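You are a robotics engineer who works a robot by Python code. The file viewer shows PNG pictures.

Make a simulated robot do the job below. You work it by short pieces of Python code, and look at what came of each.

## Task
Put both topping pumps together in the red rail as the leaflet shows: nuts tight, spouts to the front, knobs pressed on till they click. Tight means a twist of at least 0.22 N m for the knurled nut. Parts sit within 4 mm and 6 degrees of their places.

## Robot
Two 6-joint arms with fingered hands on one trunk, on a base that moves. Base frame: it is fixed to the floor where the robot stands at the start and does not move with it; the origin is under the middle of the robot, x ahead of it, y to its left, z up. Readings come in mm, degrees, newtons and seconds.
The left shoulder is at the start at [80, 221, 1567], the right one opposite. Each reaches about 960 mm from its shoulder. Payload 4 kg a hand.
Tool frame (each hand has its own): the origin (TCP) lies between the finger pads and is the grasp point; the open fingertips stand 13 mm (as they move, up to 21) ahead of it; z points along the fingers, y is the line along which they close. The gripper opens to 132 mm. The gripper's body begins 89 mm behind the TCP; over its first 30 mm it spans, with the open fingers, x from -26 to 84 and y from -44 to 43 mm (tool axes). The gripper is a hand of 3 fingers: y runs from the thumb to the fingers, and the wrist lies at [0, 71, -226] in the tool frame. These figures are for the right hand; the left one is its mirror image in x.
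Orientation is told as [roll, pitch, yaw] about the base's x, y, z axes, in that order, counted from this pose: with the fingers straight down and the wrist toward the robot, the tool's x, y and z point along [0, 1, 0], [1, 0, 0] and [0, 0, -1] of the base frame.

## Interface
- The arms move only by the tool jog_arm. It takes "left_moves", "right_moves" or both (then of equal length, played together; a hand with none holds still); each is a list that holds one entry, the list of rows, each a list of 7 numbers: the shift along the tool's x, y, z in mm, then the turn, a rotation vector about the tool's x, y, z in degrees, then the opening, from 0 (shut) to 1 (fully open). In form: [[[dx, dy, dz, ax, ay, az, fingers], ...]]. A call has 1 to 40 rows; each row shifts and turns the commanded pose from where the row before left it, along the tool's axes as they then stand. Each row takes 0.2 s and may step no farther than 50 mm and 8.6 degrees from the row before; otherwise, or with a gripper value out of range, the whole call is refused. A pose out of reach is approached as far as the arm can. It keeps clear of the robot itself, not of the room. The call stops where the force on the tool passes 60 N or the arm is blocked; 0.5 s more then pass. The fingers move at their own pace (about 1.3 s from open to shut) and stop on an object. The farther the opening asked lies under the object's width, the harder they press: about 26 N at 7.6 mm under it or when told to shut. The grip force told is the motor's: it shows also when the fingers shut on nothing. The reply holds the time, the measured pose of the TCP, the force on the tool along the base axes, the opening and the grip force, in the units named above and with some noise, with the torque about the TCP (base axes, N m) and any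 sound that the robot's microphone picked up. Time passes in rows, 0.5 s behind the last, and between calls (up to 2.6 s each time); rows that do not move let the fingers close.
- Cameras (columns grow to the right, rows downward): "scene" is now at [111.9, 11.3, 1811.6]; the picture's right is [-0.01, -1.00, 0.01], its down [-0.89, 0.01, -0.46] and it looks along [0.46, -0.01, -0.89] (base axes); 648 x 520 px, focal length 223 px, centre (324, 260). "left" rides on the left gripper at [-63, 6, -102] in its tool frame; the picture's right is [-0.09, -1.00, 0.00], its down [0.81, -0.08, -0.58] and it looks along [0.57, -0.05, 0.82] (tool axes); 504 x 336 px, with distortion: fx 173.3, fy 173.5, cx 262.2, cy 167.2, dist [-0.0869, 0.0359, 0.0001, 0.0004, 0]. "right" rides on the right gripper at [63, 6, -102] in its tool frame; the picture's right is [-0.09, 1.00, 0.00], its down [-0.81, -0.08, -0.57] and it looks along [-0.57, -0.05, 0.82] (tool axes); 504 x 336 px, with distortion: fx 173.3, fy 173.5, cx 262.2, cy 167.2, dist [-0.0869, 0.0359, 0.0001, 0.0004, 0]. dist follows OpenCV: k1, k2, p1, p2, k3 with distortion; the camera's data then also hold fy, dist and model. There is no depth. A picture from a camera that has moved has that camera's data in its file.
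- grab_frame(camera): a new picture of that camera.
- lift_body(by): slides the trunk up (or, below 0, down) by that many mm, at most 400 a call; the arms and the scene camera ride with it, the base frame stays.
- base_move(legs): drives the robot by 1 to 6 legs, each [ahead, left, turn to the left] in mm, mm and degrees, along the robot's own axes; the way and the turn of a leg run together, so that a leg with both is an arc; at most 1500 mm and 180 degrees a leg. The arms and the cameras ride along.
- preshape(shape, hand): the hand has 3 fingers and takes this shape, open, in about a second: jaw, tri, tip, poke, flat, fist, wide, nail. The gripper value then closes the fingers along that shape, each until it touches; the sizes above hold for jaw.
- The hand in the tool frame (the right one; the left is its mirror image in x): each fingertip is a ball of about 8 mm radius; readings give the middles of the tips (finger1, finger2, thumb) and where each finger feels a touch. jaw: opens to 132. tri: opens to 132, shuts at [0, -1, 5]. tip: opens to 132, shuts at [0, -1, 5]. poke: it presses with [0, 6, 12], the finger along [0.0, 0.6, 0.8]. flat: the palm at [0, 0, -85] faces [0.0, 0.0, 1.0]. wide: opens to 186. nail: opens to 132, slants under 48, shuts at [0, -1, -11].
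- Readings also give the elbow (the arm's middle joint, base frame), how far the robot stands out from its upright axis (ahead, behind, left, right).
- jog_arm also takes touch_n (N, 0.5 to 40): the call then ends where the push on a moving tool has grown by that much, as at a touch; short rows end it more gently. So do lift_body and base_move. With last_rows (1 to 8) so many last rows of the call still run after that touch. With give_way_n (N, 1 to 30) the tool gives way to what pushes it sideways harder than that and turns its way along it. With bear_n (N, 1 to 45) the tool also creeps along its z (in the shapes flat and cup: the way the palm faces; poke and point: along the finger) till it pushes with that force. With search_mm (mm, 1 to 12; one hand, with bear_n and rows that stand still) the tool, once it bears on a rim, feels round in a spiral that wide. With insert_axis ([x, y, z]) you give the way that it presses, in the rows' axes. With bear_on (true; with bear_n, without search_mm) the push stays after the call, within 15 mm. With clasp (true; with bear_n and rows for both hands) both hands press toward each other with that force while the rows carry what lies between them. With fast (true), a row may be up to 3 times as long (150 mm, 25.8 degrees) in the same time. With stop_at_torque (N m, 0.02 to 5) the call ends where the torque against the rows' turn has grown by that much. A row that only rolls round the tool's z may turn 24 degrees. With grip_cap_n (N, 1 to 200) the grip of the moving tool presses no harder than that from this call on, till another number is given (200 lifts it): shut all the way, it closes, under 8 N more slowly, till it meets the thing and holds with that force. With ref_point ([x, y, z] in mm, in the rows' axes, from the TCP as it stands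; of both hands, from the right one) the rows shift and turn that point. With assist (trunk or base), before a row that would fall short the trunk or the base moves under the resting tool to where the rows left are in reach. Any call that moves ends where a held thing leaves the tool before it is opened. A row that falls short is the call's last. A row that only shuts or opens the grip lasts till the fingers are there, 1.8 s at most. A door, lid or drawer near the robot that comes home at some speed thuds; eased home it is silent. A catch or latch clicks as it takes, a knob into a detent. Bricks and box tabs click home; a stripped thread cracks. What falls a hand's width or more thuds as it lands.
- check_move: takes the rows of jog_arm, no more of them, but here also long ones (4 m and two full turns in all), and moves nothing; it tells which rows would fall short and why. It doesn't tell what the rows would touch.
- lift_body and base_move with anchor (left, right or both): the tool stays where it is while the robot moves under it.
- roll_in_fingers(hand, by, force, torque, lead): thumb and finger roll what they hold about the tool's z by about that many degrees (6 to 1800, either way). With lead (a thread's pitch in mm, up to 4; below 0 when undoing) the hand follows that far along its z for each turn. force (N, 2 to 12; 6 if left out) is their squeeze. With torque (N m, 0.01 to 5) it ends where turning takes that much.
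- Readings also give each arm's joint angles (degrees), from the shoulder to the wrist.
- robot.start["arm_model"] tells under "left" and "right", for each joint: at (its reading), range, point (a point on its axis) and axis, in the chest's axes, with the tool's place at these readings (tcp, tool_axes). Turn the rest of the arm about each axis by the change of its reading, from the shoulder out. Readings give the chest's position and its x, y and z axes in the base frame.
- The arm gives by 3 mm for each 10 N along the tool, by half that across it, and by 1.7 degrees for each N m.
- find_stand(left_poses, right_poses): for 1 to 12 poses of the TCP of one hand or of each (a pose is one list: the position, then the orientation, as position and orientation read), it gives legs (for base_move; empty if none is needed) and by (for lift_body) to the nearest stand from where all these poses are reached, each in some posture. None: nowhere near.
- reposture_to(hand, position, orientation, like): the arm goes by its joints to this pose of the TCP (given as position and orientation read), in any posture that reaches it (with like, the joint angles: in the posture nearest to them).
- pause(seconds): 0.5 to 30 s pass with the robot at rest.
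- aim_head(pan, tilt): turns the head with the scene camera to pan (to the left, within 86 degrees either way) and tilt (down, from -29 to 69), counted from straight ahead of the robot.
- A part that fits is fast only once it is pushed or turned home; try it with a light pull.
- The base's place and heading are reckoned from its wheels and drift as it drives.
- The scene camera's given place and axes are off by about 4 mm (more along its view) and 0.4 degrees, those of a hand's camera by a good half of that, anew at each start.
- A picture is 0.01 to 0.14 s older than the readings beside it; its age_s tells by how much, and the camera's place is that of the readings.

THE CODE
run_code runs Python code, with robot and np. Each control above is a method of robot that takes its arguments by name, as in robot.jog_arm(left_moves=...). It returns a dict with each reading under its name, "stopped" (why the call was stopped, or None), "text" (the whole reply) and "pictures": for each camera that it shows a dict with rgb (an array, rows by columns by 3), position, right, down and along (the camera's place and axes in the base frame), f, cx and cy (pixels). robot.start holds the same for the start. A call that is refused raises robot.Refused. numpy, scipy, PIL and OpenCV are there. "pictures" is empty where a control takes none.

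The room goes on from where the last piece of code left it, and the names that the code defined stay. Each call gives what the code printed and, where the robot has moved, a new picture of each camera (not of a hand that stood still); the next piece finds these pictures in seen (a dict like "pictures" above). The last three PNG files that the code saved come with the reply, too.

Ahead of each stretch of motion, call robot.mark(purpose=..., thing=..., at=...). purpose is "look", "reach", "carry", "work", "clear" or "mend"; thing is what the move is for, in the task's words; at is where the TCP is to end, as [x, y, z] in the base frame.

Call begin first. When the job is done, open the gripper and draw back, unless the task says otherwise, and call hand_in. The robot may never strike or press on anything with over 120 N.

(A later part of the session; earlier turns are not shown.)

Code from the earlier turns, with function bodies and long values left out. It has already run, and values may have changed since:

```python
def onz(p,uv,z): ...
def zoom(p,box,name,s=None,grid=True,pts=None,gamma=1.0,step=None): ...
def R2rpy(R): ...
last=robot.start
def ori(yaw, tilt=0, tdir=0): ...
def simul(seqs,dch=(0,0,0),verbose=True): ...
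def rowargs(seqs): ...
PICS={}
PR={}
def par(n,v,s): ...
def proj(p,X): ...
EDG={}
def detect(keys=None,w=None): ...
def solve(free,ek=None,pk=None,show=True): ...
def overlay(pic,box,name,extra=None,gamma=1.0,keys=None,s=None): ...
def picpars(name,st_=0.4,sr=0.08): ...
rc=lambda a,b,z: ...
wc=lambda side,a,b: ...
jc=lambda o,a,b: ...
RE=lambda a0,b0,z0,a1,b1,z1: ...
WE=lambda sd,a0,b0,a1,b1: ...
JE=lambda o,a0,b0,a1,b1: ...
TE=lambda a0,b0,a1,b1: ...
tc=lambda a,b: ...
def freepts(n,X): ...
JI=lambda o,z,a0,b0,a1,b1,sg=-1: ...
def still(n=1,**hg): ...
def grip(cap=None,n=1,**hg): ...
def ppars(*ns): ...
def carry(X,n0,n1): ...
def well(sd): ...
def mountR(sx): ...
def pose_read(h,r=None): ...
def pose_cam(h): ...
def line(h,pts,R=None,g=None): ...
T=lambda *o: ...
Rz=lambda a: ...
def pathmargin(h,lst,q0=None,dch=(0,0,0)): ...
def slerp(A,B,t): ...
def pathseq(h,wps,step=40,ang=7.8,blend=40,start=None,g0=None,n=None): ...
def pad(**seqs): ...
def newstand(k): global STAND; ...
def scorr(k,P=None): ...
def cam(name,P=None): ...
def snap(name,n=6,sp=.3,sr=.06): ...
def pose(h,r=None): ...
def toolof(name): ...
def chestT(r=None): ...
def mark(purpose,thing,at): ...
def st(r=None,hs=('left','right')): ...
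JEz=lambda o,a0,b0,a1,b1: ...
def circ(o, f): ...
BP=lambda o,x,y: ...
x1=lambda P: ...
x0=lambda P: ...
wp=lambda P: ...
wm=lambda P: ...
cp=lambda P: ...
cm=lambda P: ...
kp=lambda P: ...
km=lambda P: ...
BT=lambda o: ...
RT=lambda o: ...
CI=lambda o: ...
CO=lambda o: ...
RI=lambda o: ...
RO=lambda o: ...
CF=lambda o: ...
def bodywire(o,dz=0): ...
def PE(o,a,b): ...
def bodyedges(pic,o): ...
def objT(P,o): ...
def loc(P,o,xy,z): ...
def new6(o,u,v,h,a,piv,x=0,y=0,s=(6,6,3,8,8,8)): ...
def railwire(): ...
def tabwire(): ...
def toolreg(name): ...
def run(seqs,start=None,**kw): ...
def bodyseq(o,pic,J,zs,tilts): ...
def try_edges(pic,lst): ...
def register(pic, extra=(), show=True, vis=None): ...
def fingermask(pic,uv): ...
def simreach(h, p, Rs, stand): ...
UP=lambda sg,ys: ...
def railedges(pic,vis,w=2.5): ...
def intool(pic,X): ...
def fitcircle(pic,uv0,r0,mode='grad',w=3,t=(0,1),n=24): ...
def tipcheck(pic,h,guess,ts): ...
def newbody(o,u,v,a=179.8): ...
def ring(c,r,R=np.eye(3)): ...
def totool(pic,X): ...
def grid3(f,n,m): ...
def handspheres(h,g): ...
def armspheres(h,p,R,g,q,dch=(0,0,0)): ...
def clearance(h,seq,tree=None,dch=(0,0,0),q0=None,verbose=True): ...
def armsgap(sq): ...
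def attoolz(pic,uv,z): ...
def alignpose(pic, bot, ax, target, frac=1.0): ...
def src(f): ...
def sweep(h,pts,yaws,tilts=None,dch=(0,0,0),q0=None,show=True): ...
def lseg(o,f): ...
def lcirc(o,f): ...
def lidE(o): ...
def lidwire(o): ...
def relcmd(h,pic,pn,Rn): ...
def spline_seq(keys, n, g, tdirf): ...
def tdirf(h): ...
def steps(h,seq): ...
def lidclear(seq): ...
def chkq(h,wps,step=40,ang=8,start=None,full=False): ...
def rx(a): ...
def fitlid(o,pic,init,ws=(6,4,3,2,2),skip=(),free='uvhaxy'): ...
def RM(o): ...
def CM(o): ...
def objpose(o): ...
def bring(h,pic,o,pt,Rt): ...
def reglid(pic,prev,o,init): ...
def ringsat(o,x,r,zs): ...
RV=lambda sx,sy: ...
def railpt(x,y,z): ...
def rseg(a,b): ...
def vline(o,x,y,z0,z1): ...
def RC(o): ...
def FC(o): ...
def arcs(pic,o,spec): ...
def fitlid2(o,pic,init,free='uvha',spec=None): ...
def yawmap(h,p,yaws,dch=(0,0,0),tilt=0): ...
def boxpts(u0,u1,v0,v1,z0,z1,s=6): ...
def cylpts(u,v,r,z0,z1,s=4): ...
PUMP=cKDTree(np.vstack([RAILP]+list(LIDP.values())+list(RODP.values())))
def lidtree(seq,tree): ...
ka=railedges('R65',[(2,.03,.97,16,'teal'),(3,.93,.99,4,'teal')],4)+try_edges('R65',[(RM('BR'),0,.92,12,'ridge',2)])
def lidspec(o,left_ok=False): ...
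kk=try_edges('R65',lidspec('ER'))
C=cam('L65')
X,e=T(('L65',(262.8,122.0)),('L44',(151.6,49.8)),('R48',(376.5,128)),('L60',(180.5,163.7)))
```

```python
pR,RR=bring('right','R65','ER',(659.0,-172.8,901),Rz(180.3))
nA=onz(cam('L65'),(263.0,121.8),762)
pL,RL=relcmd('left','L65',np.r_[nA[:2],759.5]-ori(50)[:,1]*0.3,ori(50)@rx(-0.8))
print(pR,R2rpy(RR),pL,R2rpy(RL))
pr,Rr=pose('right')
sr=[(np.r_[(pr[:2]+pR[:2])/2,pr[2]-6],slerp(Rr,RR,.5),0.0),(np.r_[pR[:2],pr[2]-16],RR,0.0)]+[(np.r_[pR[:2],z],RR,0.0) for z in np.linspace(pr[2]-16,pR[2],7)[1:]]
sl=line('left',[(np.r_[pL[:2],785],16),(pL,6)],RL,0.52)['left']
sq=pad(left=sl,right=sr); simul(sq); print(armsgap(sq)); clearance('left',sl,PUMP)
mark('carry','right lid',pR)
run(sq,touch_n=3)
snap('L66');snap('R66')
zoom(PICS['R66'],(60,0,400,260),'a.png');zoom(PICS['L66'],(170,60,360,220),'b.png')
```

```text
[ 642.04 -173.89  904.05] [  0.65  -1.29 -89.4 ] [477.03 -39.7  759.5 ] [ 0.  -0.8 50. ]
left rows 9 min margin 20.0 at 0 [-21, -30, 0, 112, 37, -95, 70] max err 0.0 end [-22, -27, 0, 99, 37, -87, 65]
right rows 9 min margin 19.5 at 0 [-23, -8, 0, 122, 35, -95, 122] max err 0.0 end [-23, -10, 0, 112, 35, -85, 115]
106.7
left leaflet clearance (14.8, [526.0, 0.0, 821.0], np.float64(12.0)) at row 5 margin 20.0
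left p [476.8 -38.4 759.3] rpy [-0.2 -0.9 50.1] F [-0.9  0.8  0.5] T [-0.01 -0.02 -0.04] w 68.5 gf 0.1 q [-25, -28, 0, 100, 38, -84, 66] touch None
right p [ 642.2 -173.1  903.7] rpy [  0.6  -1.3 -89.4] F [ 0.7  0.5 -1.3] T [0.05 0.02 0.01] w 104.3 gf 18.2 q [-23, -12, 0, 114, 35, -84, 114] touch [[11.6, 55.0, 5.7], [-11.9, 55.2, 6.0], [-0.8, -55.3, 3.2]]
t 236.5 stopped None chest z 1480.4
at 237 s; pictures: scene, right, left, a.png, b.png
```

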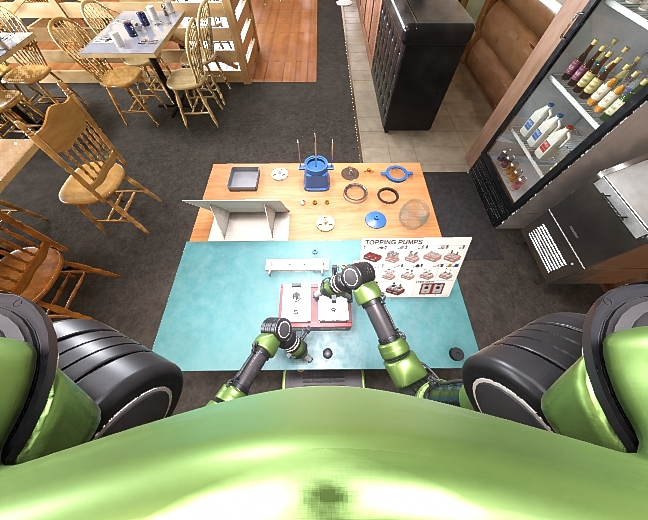

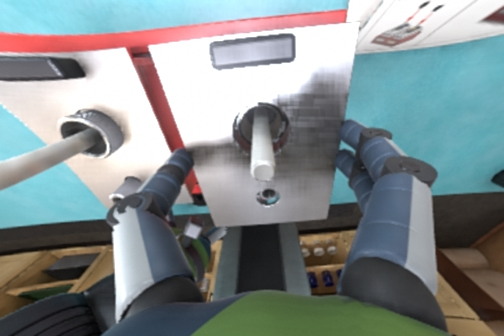

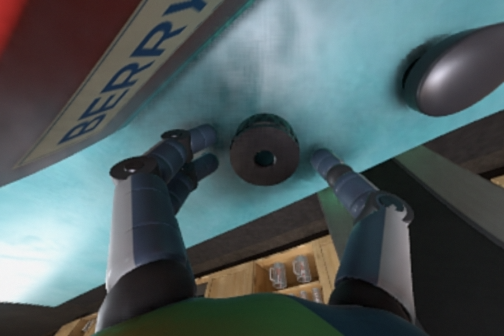

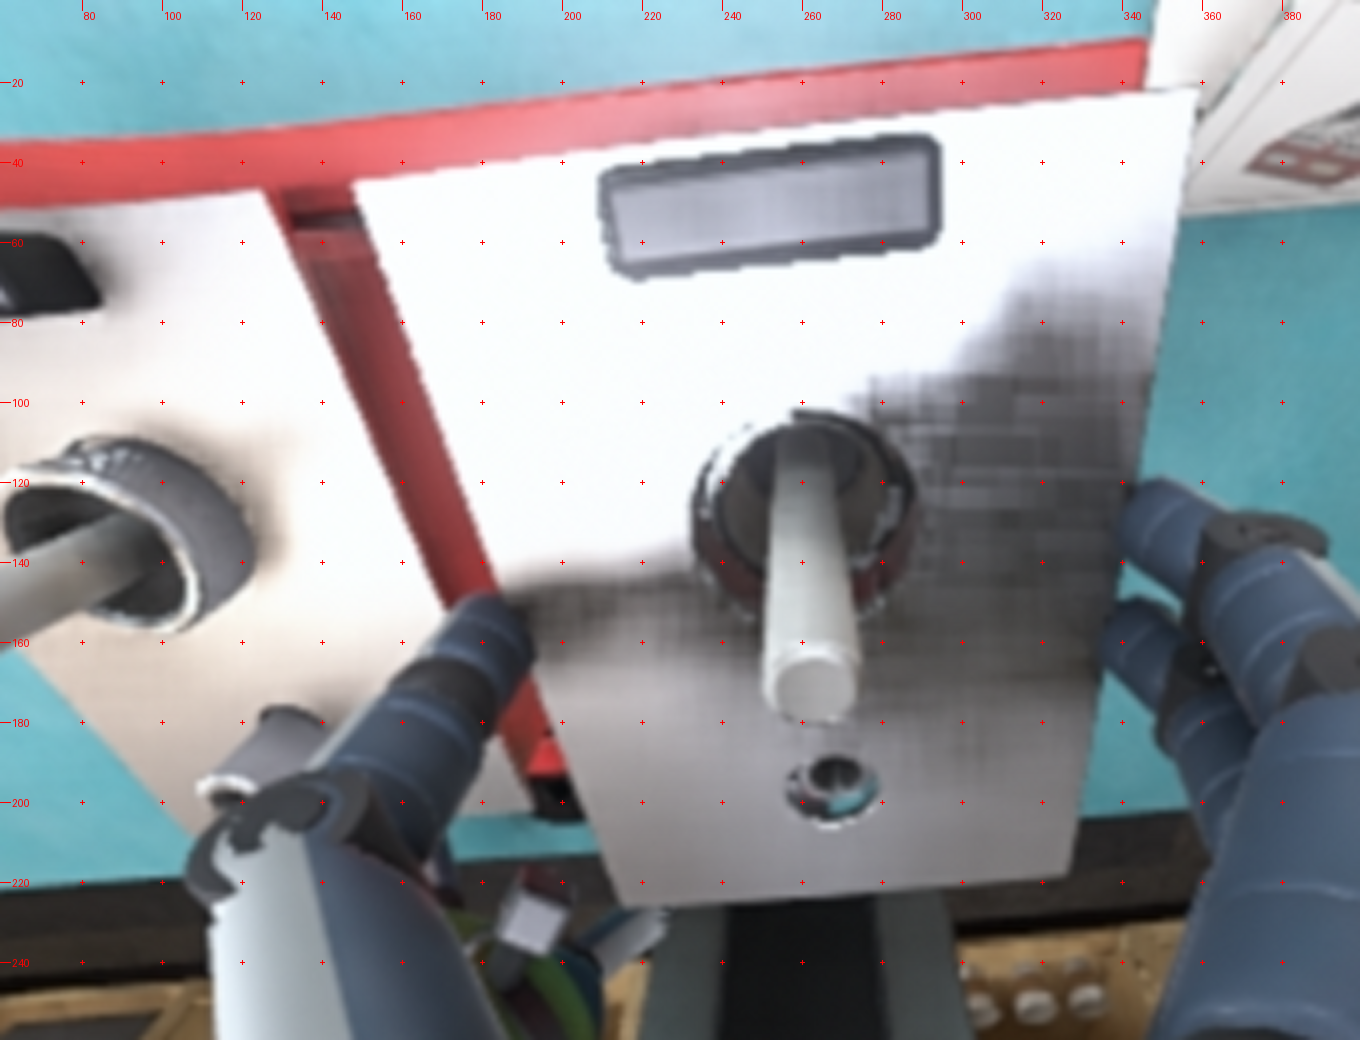

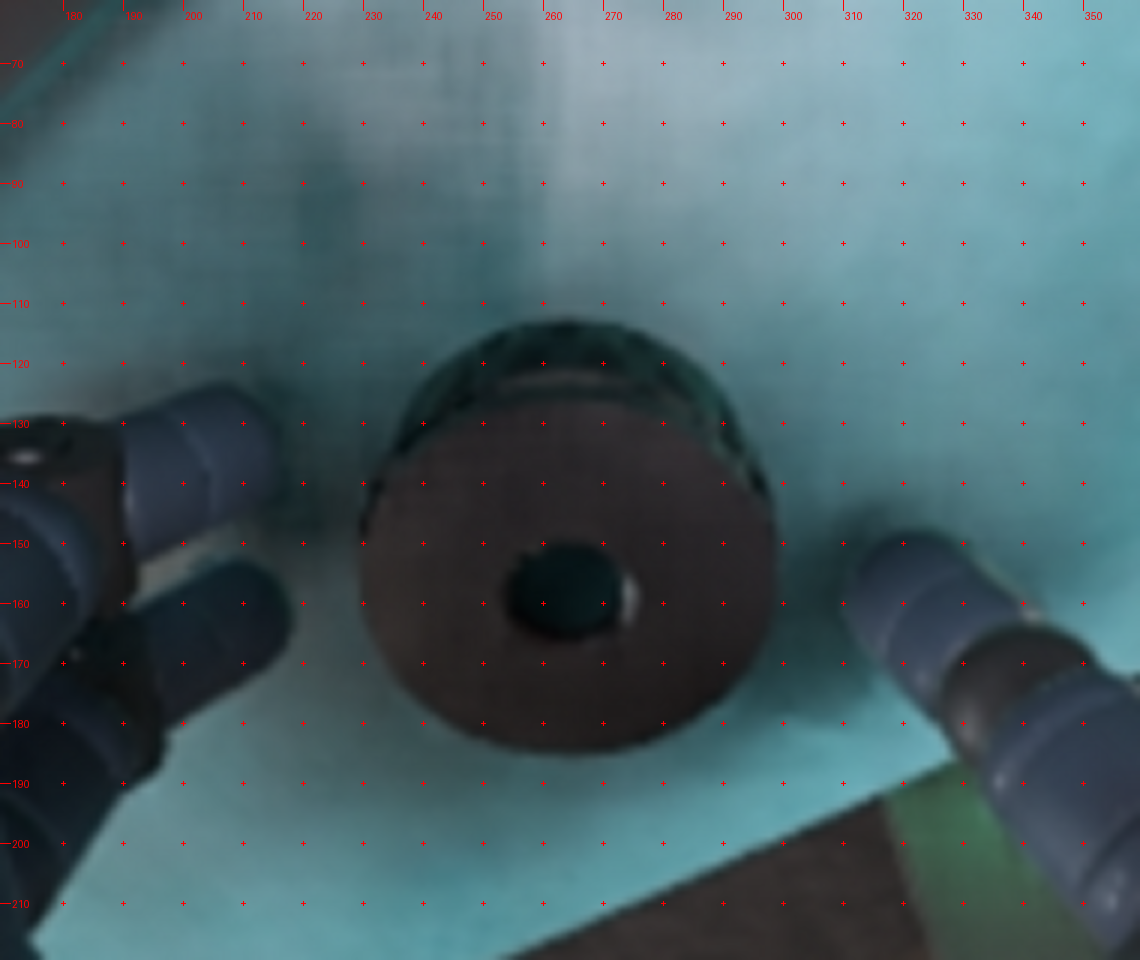

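```python
for k in ppars('R66'): par(k,0,1.5 if '_t' in k else 0.12); PR[k]=PR[k.replace('R66','R65')]
ka=railedges('R66',[(2,.03,.75,16,'teal'),(1,.01,.06,4,'red')],4)+try_edges('R66',[(RM('BR'),0.75,1.25,7,'ridge',2)])
print([proj(cam('R66'),EDG[k]['fn'](PR,EDG[k]['t'][[0,-1]])).round().tolist() for k in ka])
kk=try_edges('R66',lidspec('ER'))
zoom(PICS['R66'],(222,92,300,215),'b.png')
overlay('R66',(60,0,400,260),'a.png',extra=list(railwire())+[RM('BR')(PR,np.linspace(0,1,30)),CM('BR')(PR,np.linspace(0,1,30)),CM('BL')(PR,np.linspace(0,1,30))],keys=[])
```

```text
[[[338.0, 7.0], [77.0, 32.0]], [[324.0, 182.0], [325.0, 176.0]], [[260.0, 192.0], [276.0, 191.0]]]
at 237 s; pictures: b.png, a.png
```

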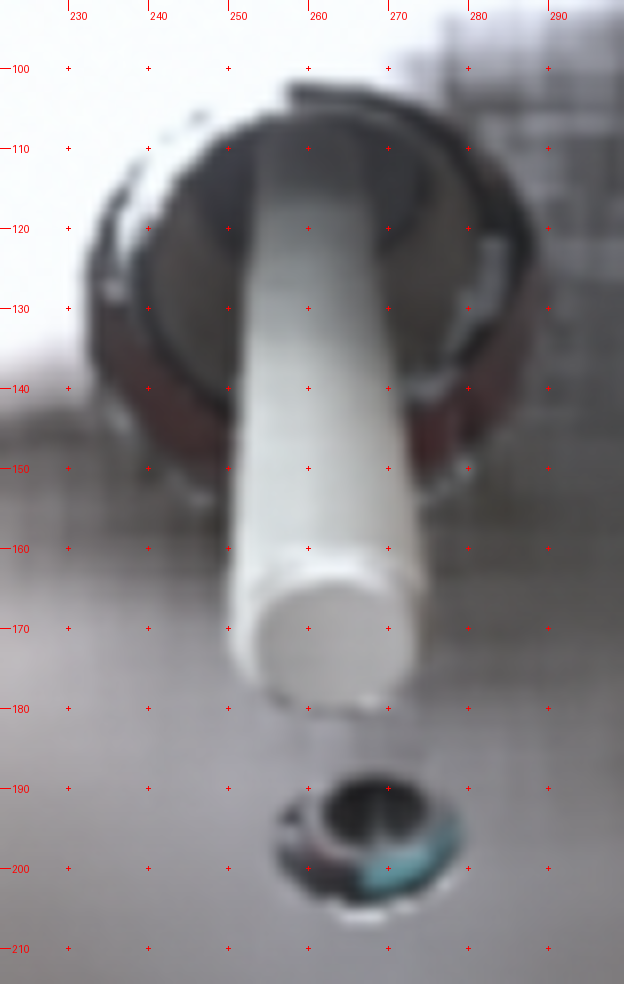

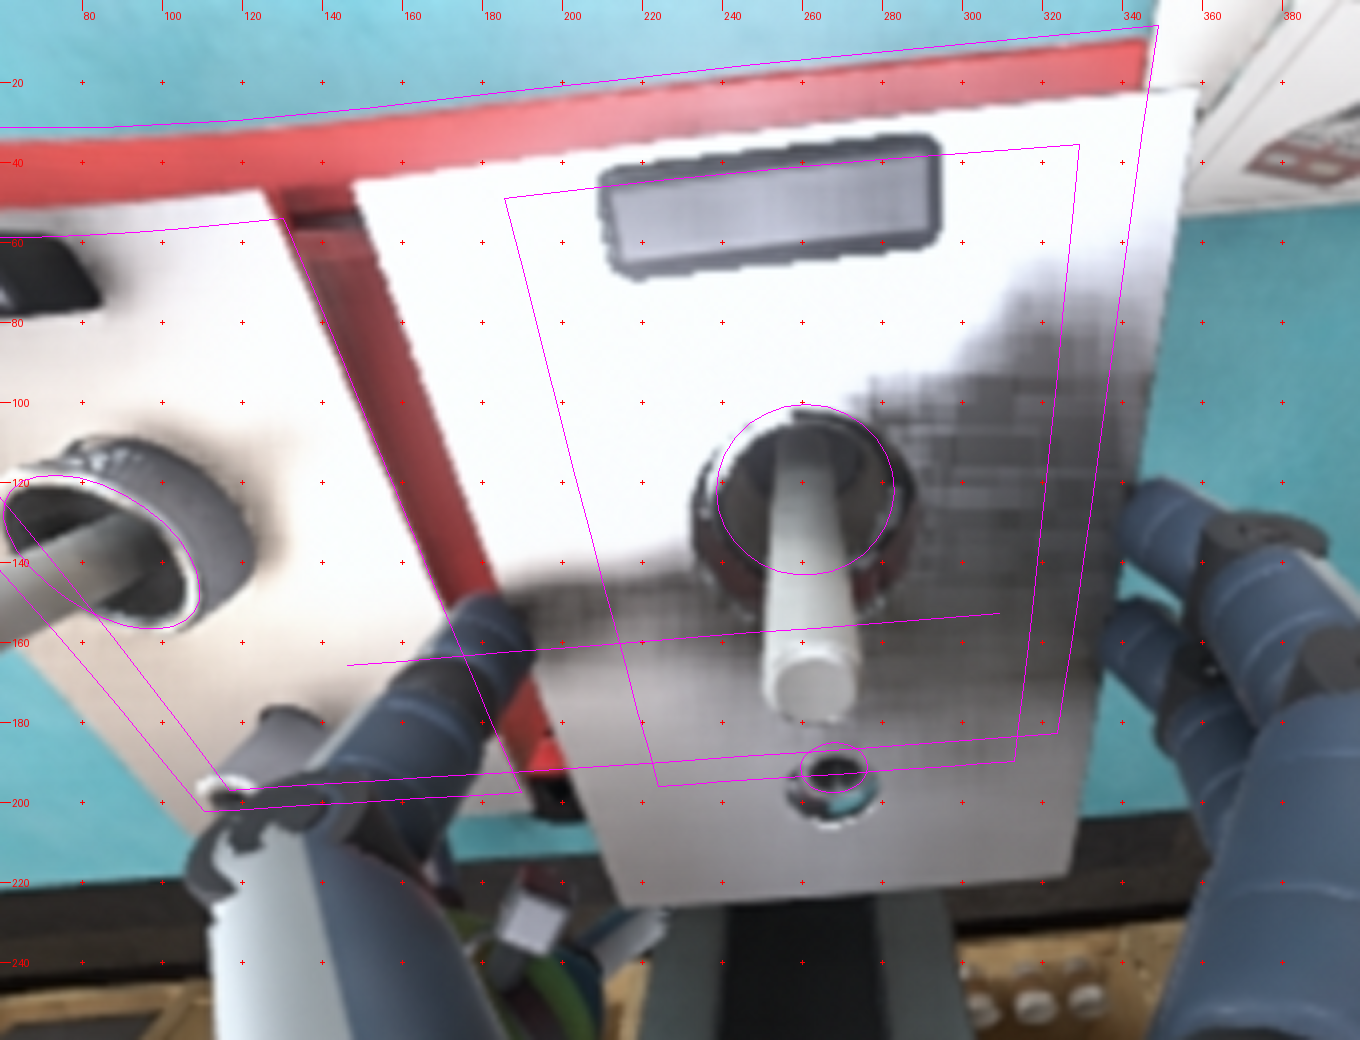

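```python
PR['R66_t0']+=2
def CIr(o): return lcirc(o,lambda P:(0,0,P['btz'],P['bri']))
ka=railedges('R66',[(2,.03,.75,16,'teal'),(1,.945,.995,4,'red'),(0,.53,.56,2,'red')],4)+try_edges('R66',[(RM('BR'),0.75,1.25,7,'ridge',2),(CIr('BR'),0.3,.7,9,'grad',2)])
for w in (4,3,2,1.5): detect(ka,w=w); solve(ppars('R66'),ka,[],show=(w==1.5))
print({k:round(PR[k],2) for k in ppars('R66')})
new6('FR',661,-173,901,180.3,0,0,0,s=(15,15,10,10,10,10))
E=lidE('FR')
kk=try_edges('R66',[(E[0],.03,.25,4,'grad',3),(E[0],.75,.93,4,'grad',3),(E[1],.05,.28,5,'grad',3),(E[1],.68,.97,5,'grad',3),(E[2],.05,.95,8,'grad',3),(E[3],.03,.36,6,'grad',3),(E[3],.65,.97,6,'grad',3)])
for w in (5,4,3,1.5,1.5): detect(kk,w=w); solve(['FR'+c for c in 'uvhaxy'],kk,[],show=(w==1.5))
overlay('R66',(130,0,380,240),'a.png',extra=lidwire('FR')+[CO('BR')(PR,np.linspace(0,1,30))],keys=ka+kk)
print('small hole',loc(PR,'FR',[PR['ls'],0],0),'riser',loc(PR,'BR',[PR['rix'],0],PR['riz']))
print(T(('L65',(262.8,122.0)),('L66',(263.8,157.7))))
for z in (-3,-2,-1): print(attoolz('L66',(263.8,157.7),z), np.linalg.norm(attoolz('L66',(229.5,155),z)-attoolz('L66',(299,156),z)))
```

```text
rms px {'R66_13x': 0.89, 'R66_15x': 0.63, 'R66_16x': 0.79}
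{'R66_t0': 1.93, 'R66_t1': 1.84, 'R66_t2': -0.81, 'R66_r0': 0.08, 'R66_r1': 0.02, 'R66_r2': 0.31}
FRu=660.67±0.08  FRv=-172.33±0.20  FRh=900.61±0.15  FRa=180.35±0.07  FRx=0.38±0.38  FRy=-0.06±0.14
rms px {}
FRu=660.67±0.08  FRv=-172.36±0.20  FRh=900.60±0.15  FRa=180.36±0.07  FRx=0.32±0.38  FRy=-0.07±0.13
rms px {}
small hole [[ 600.77 -172.73  900.68]] riser [[ 598.23 -173.17  892.6 ]]
(array([477.46, -39.24, 762.74]), [0.11581513386612066, 0.11581513386618603])
[-0.82 -0.08 -3.  ] 47.42480518855234
[-0.21 -0.15 -2.  ] 47.892350703724254
[ 0.4  -0.21 -1.  ] 48.35989621889616
at 237 s; pictures: a.png
```

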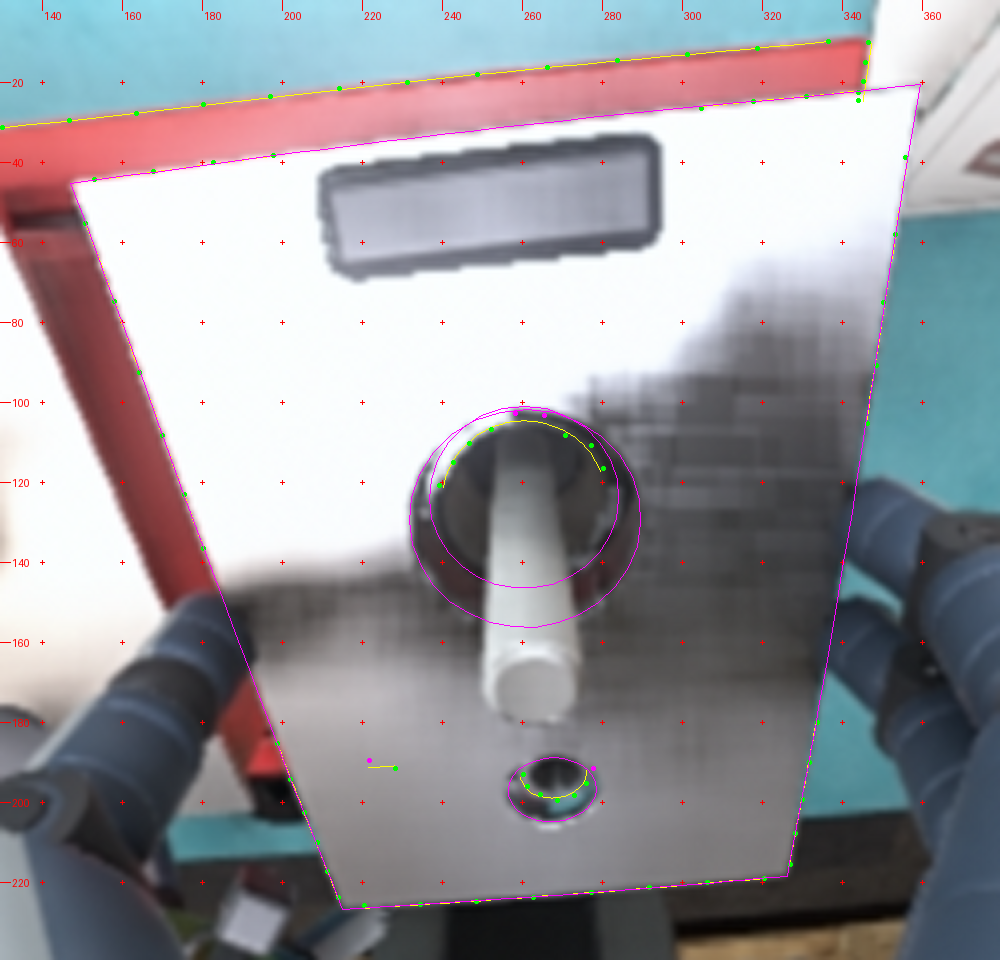

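```python
pr,Rr=pose('right')
d=np.array([-2.4,-0.2,0]); d2=np.array([-1.3,-0.7,0])
sq=line('right',[(pr+d+[0,0,-1.5],3),(pr+d+[0,0,-19],2.7),(pr+d2+[0,0,-24],2.5),(pr+d2+[0,0,-36],1.7)])
run(sq,touch_n=3)
print(last['right_touch'])
snap('R67')
zoom(PICS['R67'],(60,0,400,260),'a.png')
```

```text
right p [ 642.3 -174.8  870.7] rpy [  0.5  -1.3 -89.4] F [ 0.3  0.4 -0.9] T [0.   0.05 0.02] w 104.5 gf 18.1 q [-22, -13, 0, 108, 36, -80, 110] touch [[12.6, 54.3, 5.2], [-11.2, 54.6, 6.3], [0.6, -54.4, 3.0]]
t 241.0 stopped stopped in row 19 (right hand): the force on the tool changed by as much as was asked; the commanded pose now lies on the row's line, as far along as the tool got chest z 1480.3
[[12.6, 54.3, 5.2], [-11.2, 54.6, 6.3], [0.6, -54.4, 3.0]]
at 241 s; pictures: scene, right, a.png
```

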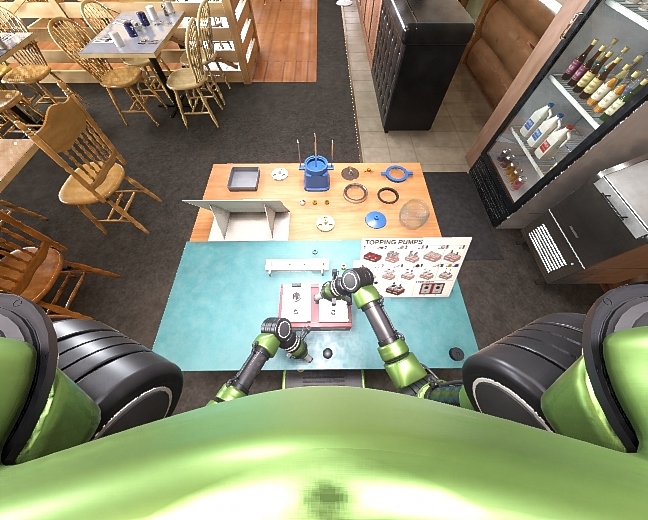

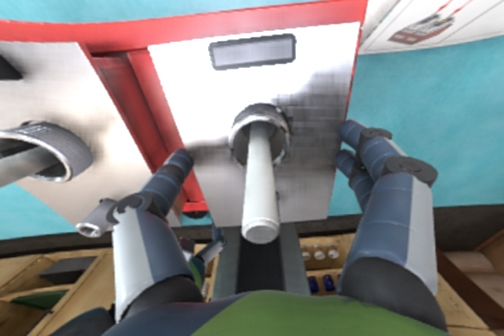

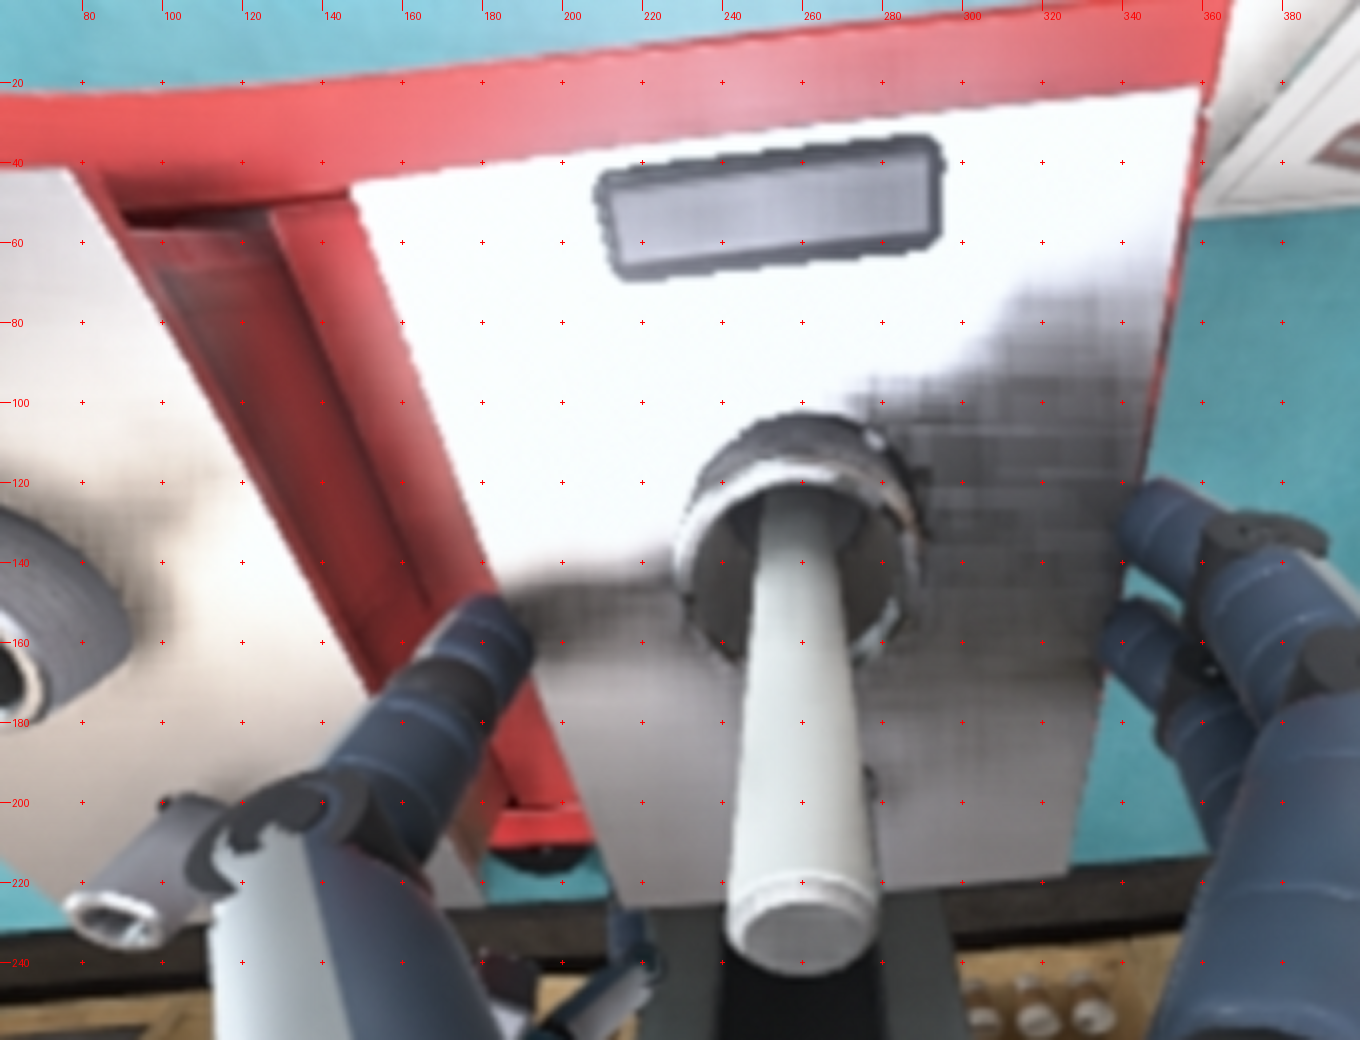

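```python
mark('reach','knurled nut (left pump)',pose('left')[0])
grip(cap=12,left=0.0,right=0.95)
snap('R68');snap('L68')
for k in ppars('R68'): par(k,0,1.5 if '_t' in k else 0.12); PR[k]=PR[k.replace('R68','R66')]
ka=railedges('R68',[(2,.1,.7,16,'teal'),(1,.55,.9,8,'teal'),(0,.53,.6,4,'red')],4)
print([proj(cam('R68'),EDG[k]['fn'](PR,EDG[k]['t'][[0,-1]])).round().tolist() for k in ka])
for w in (4,3,2): detect(ka,w=w); solve(ppars('R68'),ka,[],show=False)
print({k:round(PR[k],2) for k in ppars('R68')})
new6('GR_',660,-173.5,868,180.3,0,0,0,s=(15,15,10,10,10,10))
E=lidE('GR_')
kk=try_edges('R68',[(E[0],.03,.25,4,'grad',3),(E[0],.75,.97,4,'grad',3),(E[1],.05,.25,5,'grad',2),(E[1],.72,.97,5,'grad',3),(E[2],.05,.4,4,'grad',3),(E[2],.78,.97,3,'grad',3),(E[3],.03,.36,6,'grad',3),(E[3],.45,.97,9,'grad',3)])
for w in (4,3,1.5,1.5): detect(kk,w=w); solve(['GR_'+c for c in 'uvhaxy'],kk,[],show=(w==1.5))
overlay('R68',(60,0,400,260),'a.png',extra=lidwire('GR_'),keys=ka+kk)
zoom(PICS['L68'],(190,90,340,210),'b.png',gamma=0.7)
```

```text
left p [476.8 -38.5 759.4] rpy [-0.2 -0.9 50.1] F [ 0.  -0.1  0.1] T [-0.03  0.04 -0.03] w 43.6 gf 12.4 q [-25, -28, 0, 100, 38, -84, 66] touch [[-9.9, 24.4, 5.2], [9.8, 24.9, 5.3], [-0.9, -22.9, 3.6]]
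right p [ 641.7 -174.2  871.4] rpy [  0.6  -1.3 -89.4] F [-0.1  0.2 -0.3] T [ 0.02 -0.02 -0.03] w 126.4 gf 0.2 q [-23, -13, 0, 108, 35, -80, 110] touch None
t 242.6 stopped None chest z 1480.4
left tips [[-11.8, 29.8, 4.6], [12.7, 30.3, 4.8], [0.8, -28.9, 3.9]]
right tips [[12.8, 71.4, 5.0], [-11.9, 70.5, 5.1], [-1.4, -71.7, 4.3]]
[[[322.0, 0.0], [46.0, 23.0]], [[347.0, 120.0], [362.0, 32.0]], [[216.0, 209.0], [233.0, 208.0]]]
{'R68_t0': 1.6, 'R68_t1': -0.13, 'R68_t2': -3.37, 'R68_r0': 0.08, 'R68_r1': -0.05, 'R68_r2': 0.08}

rms px {}

rms px {}
at 243 s; pictures: scene, right, left, a.png, b.png
```

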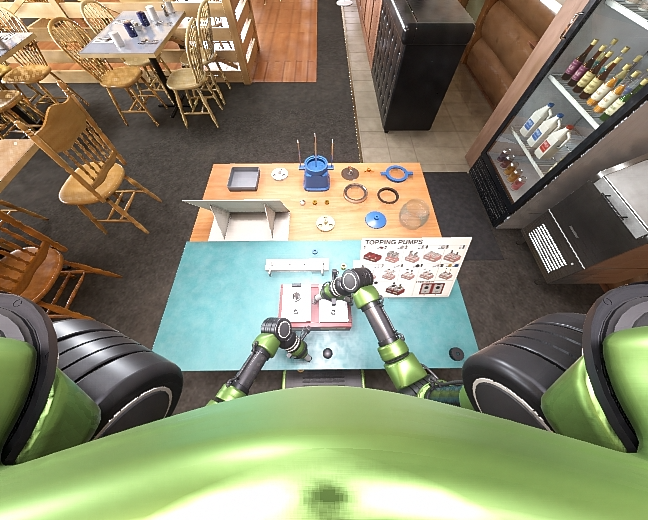

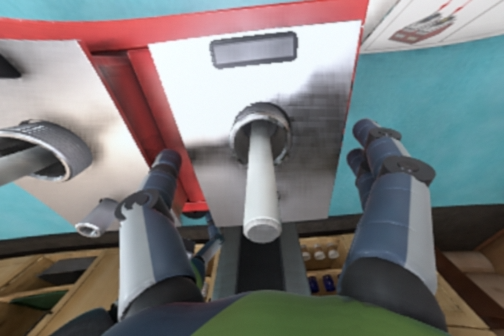

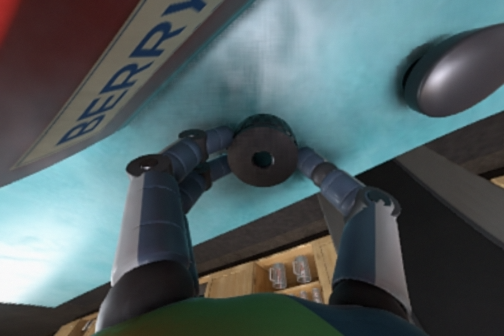

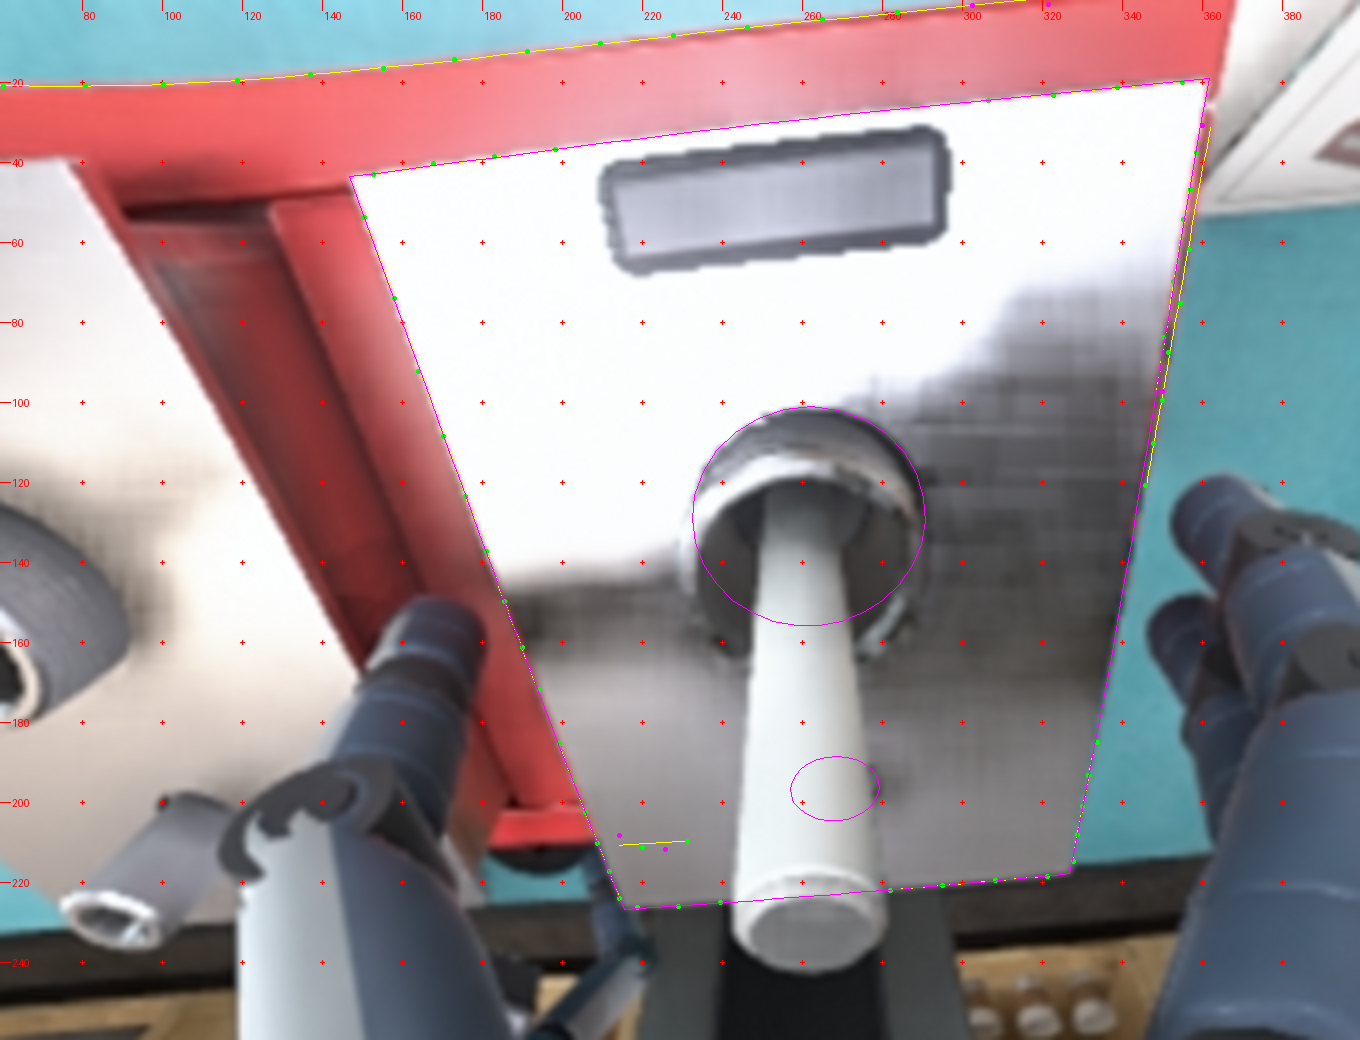

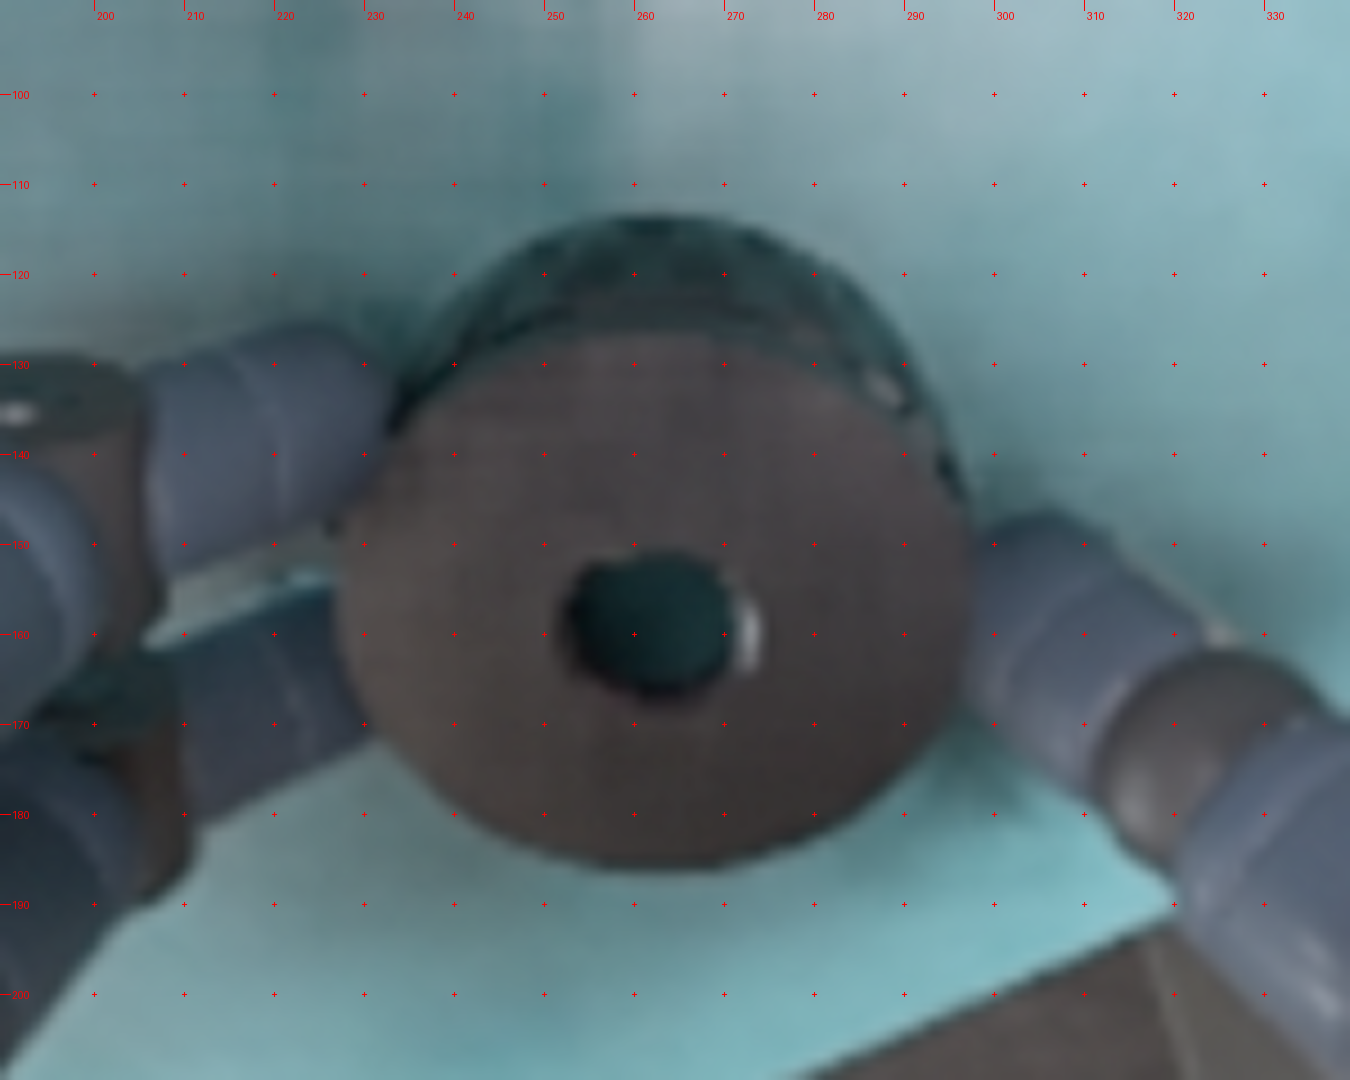

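```python
print({k:round(PR[k],2) for k in PR if k.startswith('GR_')})
pl,Rl=pose('left'); pr,Rr=pose('right')
RL=ori(90)@rx(-0.8)
sl=[(pl+[0,0,z],Rl,0.0) for z in (8,28,58)]
sl+=pathseq('left',[((480,-38,905),ori(55)@rx(-0.8),0.0),((560,-33,975),ori(80)@rx(-0.8),0.0),((634,-31.5,980),RL,0.0)],start=(pl+[0,0,58],Rl),g0=0.0,step=22,ang=5,blend=40)
sr=[(pr+[0,0,z],Rr,0.95) for z in (20,55)]
for wps in ([(pr+[0,-5,102],ori(-92),0.95),((670,-330,960),ori(-115),0.8),((620,-560,880),ori(-140),0.6),((455,-668,835),ori(-155),0.55)],):
    s2=sr+pathseq('right',wps,start=(pr+[0,0,55],Rr),g0=0.95,step=32,ang=5,blend=30)
    sq=pad(left=sl,right=s2); simul(sq); clearance('right',s2); clearance('right',s2[2:],PUMP); clearance('left',sl,PUMP); print(armsgap(sq))
    r=robot.check_move(**rowargs(sq)); print(r['text'][:300])
print(onz(cam('S65'),(456.5,353.5),762))
```

```text
{'GR_u': 660.37, 'GR_v': -175.87, 'GR_h': 866.39, 'GR_a': 180.39, 'GR_x': -0.25, 'GR_y': 0.25}
left rows 24 min margin 10.3 at 10 [-13, -26, 0, 132, 41, -105, 96] max err 0.0 end [-8, -13, 0, 126, 40, -103, 111]
right rows 24 min margin 13.3 at 23 [84, -7, 0, 97, 39, -102, 76] max err 0.0 end [84, -7, 0, 97, 39, -102, 76]
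right leaflet clearance (94.9, [666.0, -476.0, 892.0], np.float64(9.0)) at row 14 margin 13.3
right leaflet clearance (8.7, [669.0, -184.0, 962.0], np.float64(9.0)) at row 3 margin 13.3
left leaflet clearance (16.7, [528.0, -75.0, 874.0], np.float64(22.0)) at row 0 margin 10.3
84.6
every row is in reach
left fingertips at the last pose, as now bent (base frame): [[620.0, 182.0, 977.0], [597.0, 176.0, 977.0], [625.0, 122.0, 977.0]]
right fingertips at the last pose, as now bent (base frame): [[578.0, -567.0, 831.0], [563.0, -549.0, 831.0], [678.0, -464.0, 831.0]]
[ 452.  -664.4  762. ]
at 243 s; pictures: scene
```

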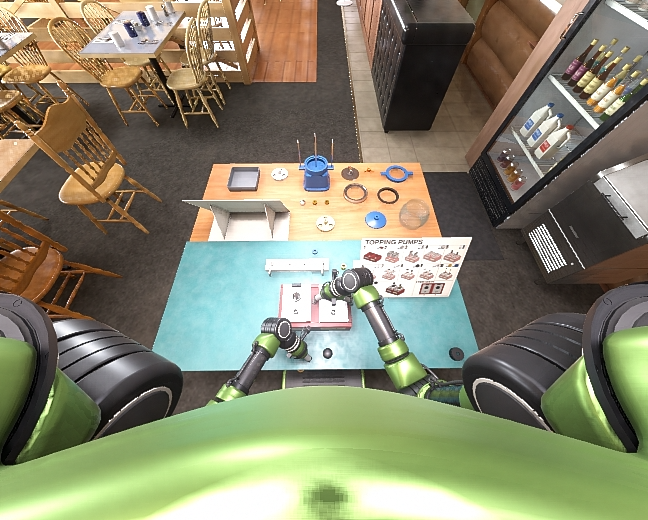

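```python
s2=sr+pathseq('right',[(pr+[0,-5,108],ori(-92),0.95),((670,-330,978),ori(-115),0.8),((620,-560,880),ori(-140),0.6),((453,-666,835),ori(-155),0.55)],start=(pr+[0,0,55],Rr),g0=0.95,step=32,ang=5,blend=30)
sq=pad(left=sl,right=s2); clearance('right',s2[2:],PUMP)
r=robot.check_move(**rowargs(sq)); print(r['text'][:100])
if 'every row' in r['text']:
    mark('carry','knurled nut (left pump)',(661,-31.5,905))
    run(sq)
    snap('L69');snap('R69');snap('S69')
    zoom(PICS['L69'],(160,0,420,230),'a.png');zoom(PICS['R69'],(200,60,330,180),'b.png')
```

```text
right leaflet clearance (18.9, [668.0, -180.0, 974.0], np.float64(9.0)) at row 3 margin 13.1
every row is in reach
left fingertips at the last pose, as now bent (base frame): [[620.0, 182.0, 97
left p [633.1 -29.5 981.8] rpy [ 0.  -0.7 89.8] F [ 0.1 -0.1 -0.4] T [-0.03 -0.02  0.02] w 43.0 gf 12.1 q [-10, -14, 0, 128, 40, -102, 112] touch [[-10.3, 24.9, 5.6], [10.2, 23.1, 4.9], [-1.1, -22.7, 4.5]]
right p [ 450.8 -666.4  835.1] rpy [   0.1    0.1 -155.1] F [-0.3 -0.5  0.2] T [0.02 0.   0.02] w 73.9 gf 0.0 q [86, -6, 0, 96, 39, -103, 73] touch None
t 248.6 stopped None chest z 1481.1
at 249 s; pictures: scene, right, left, a.png, b.png
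```

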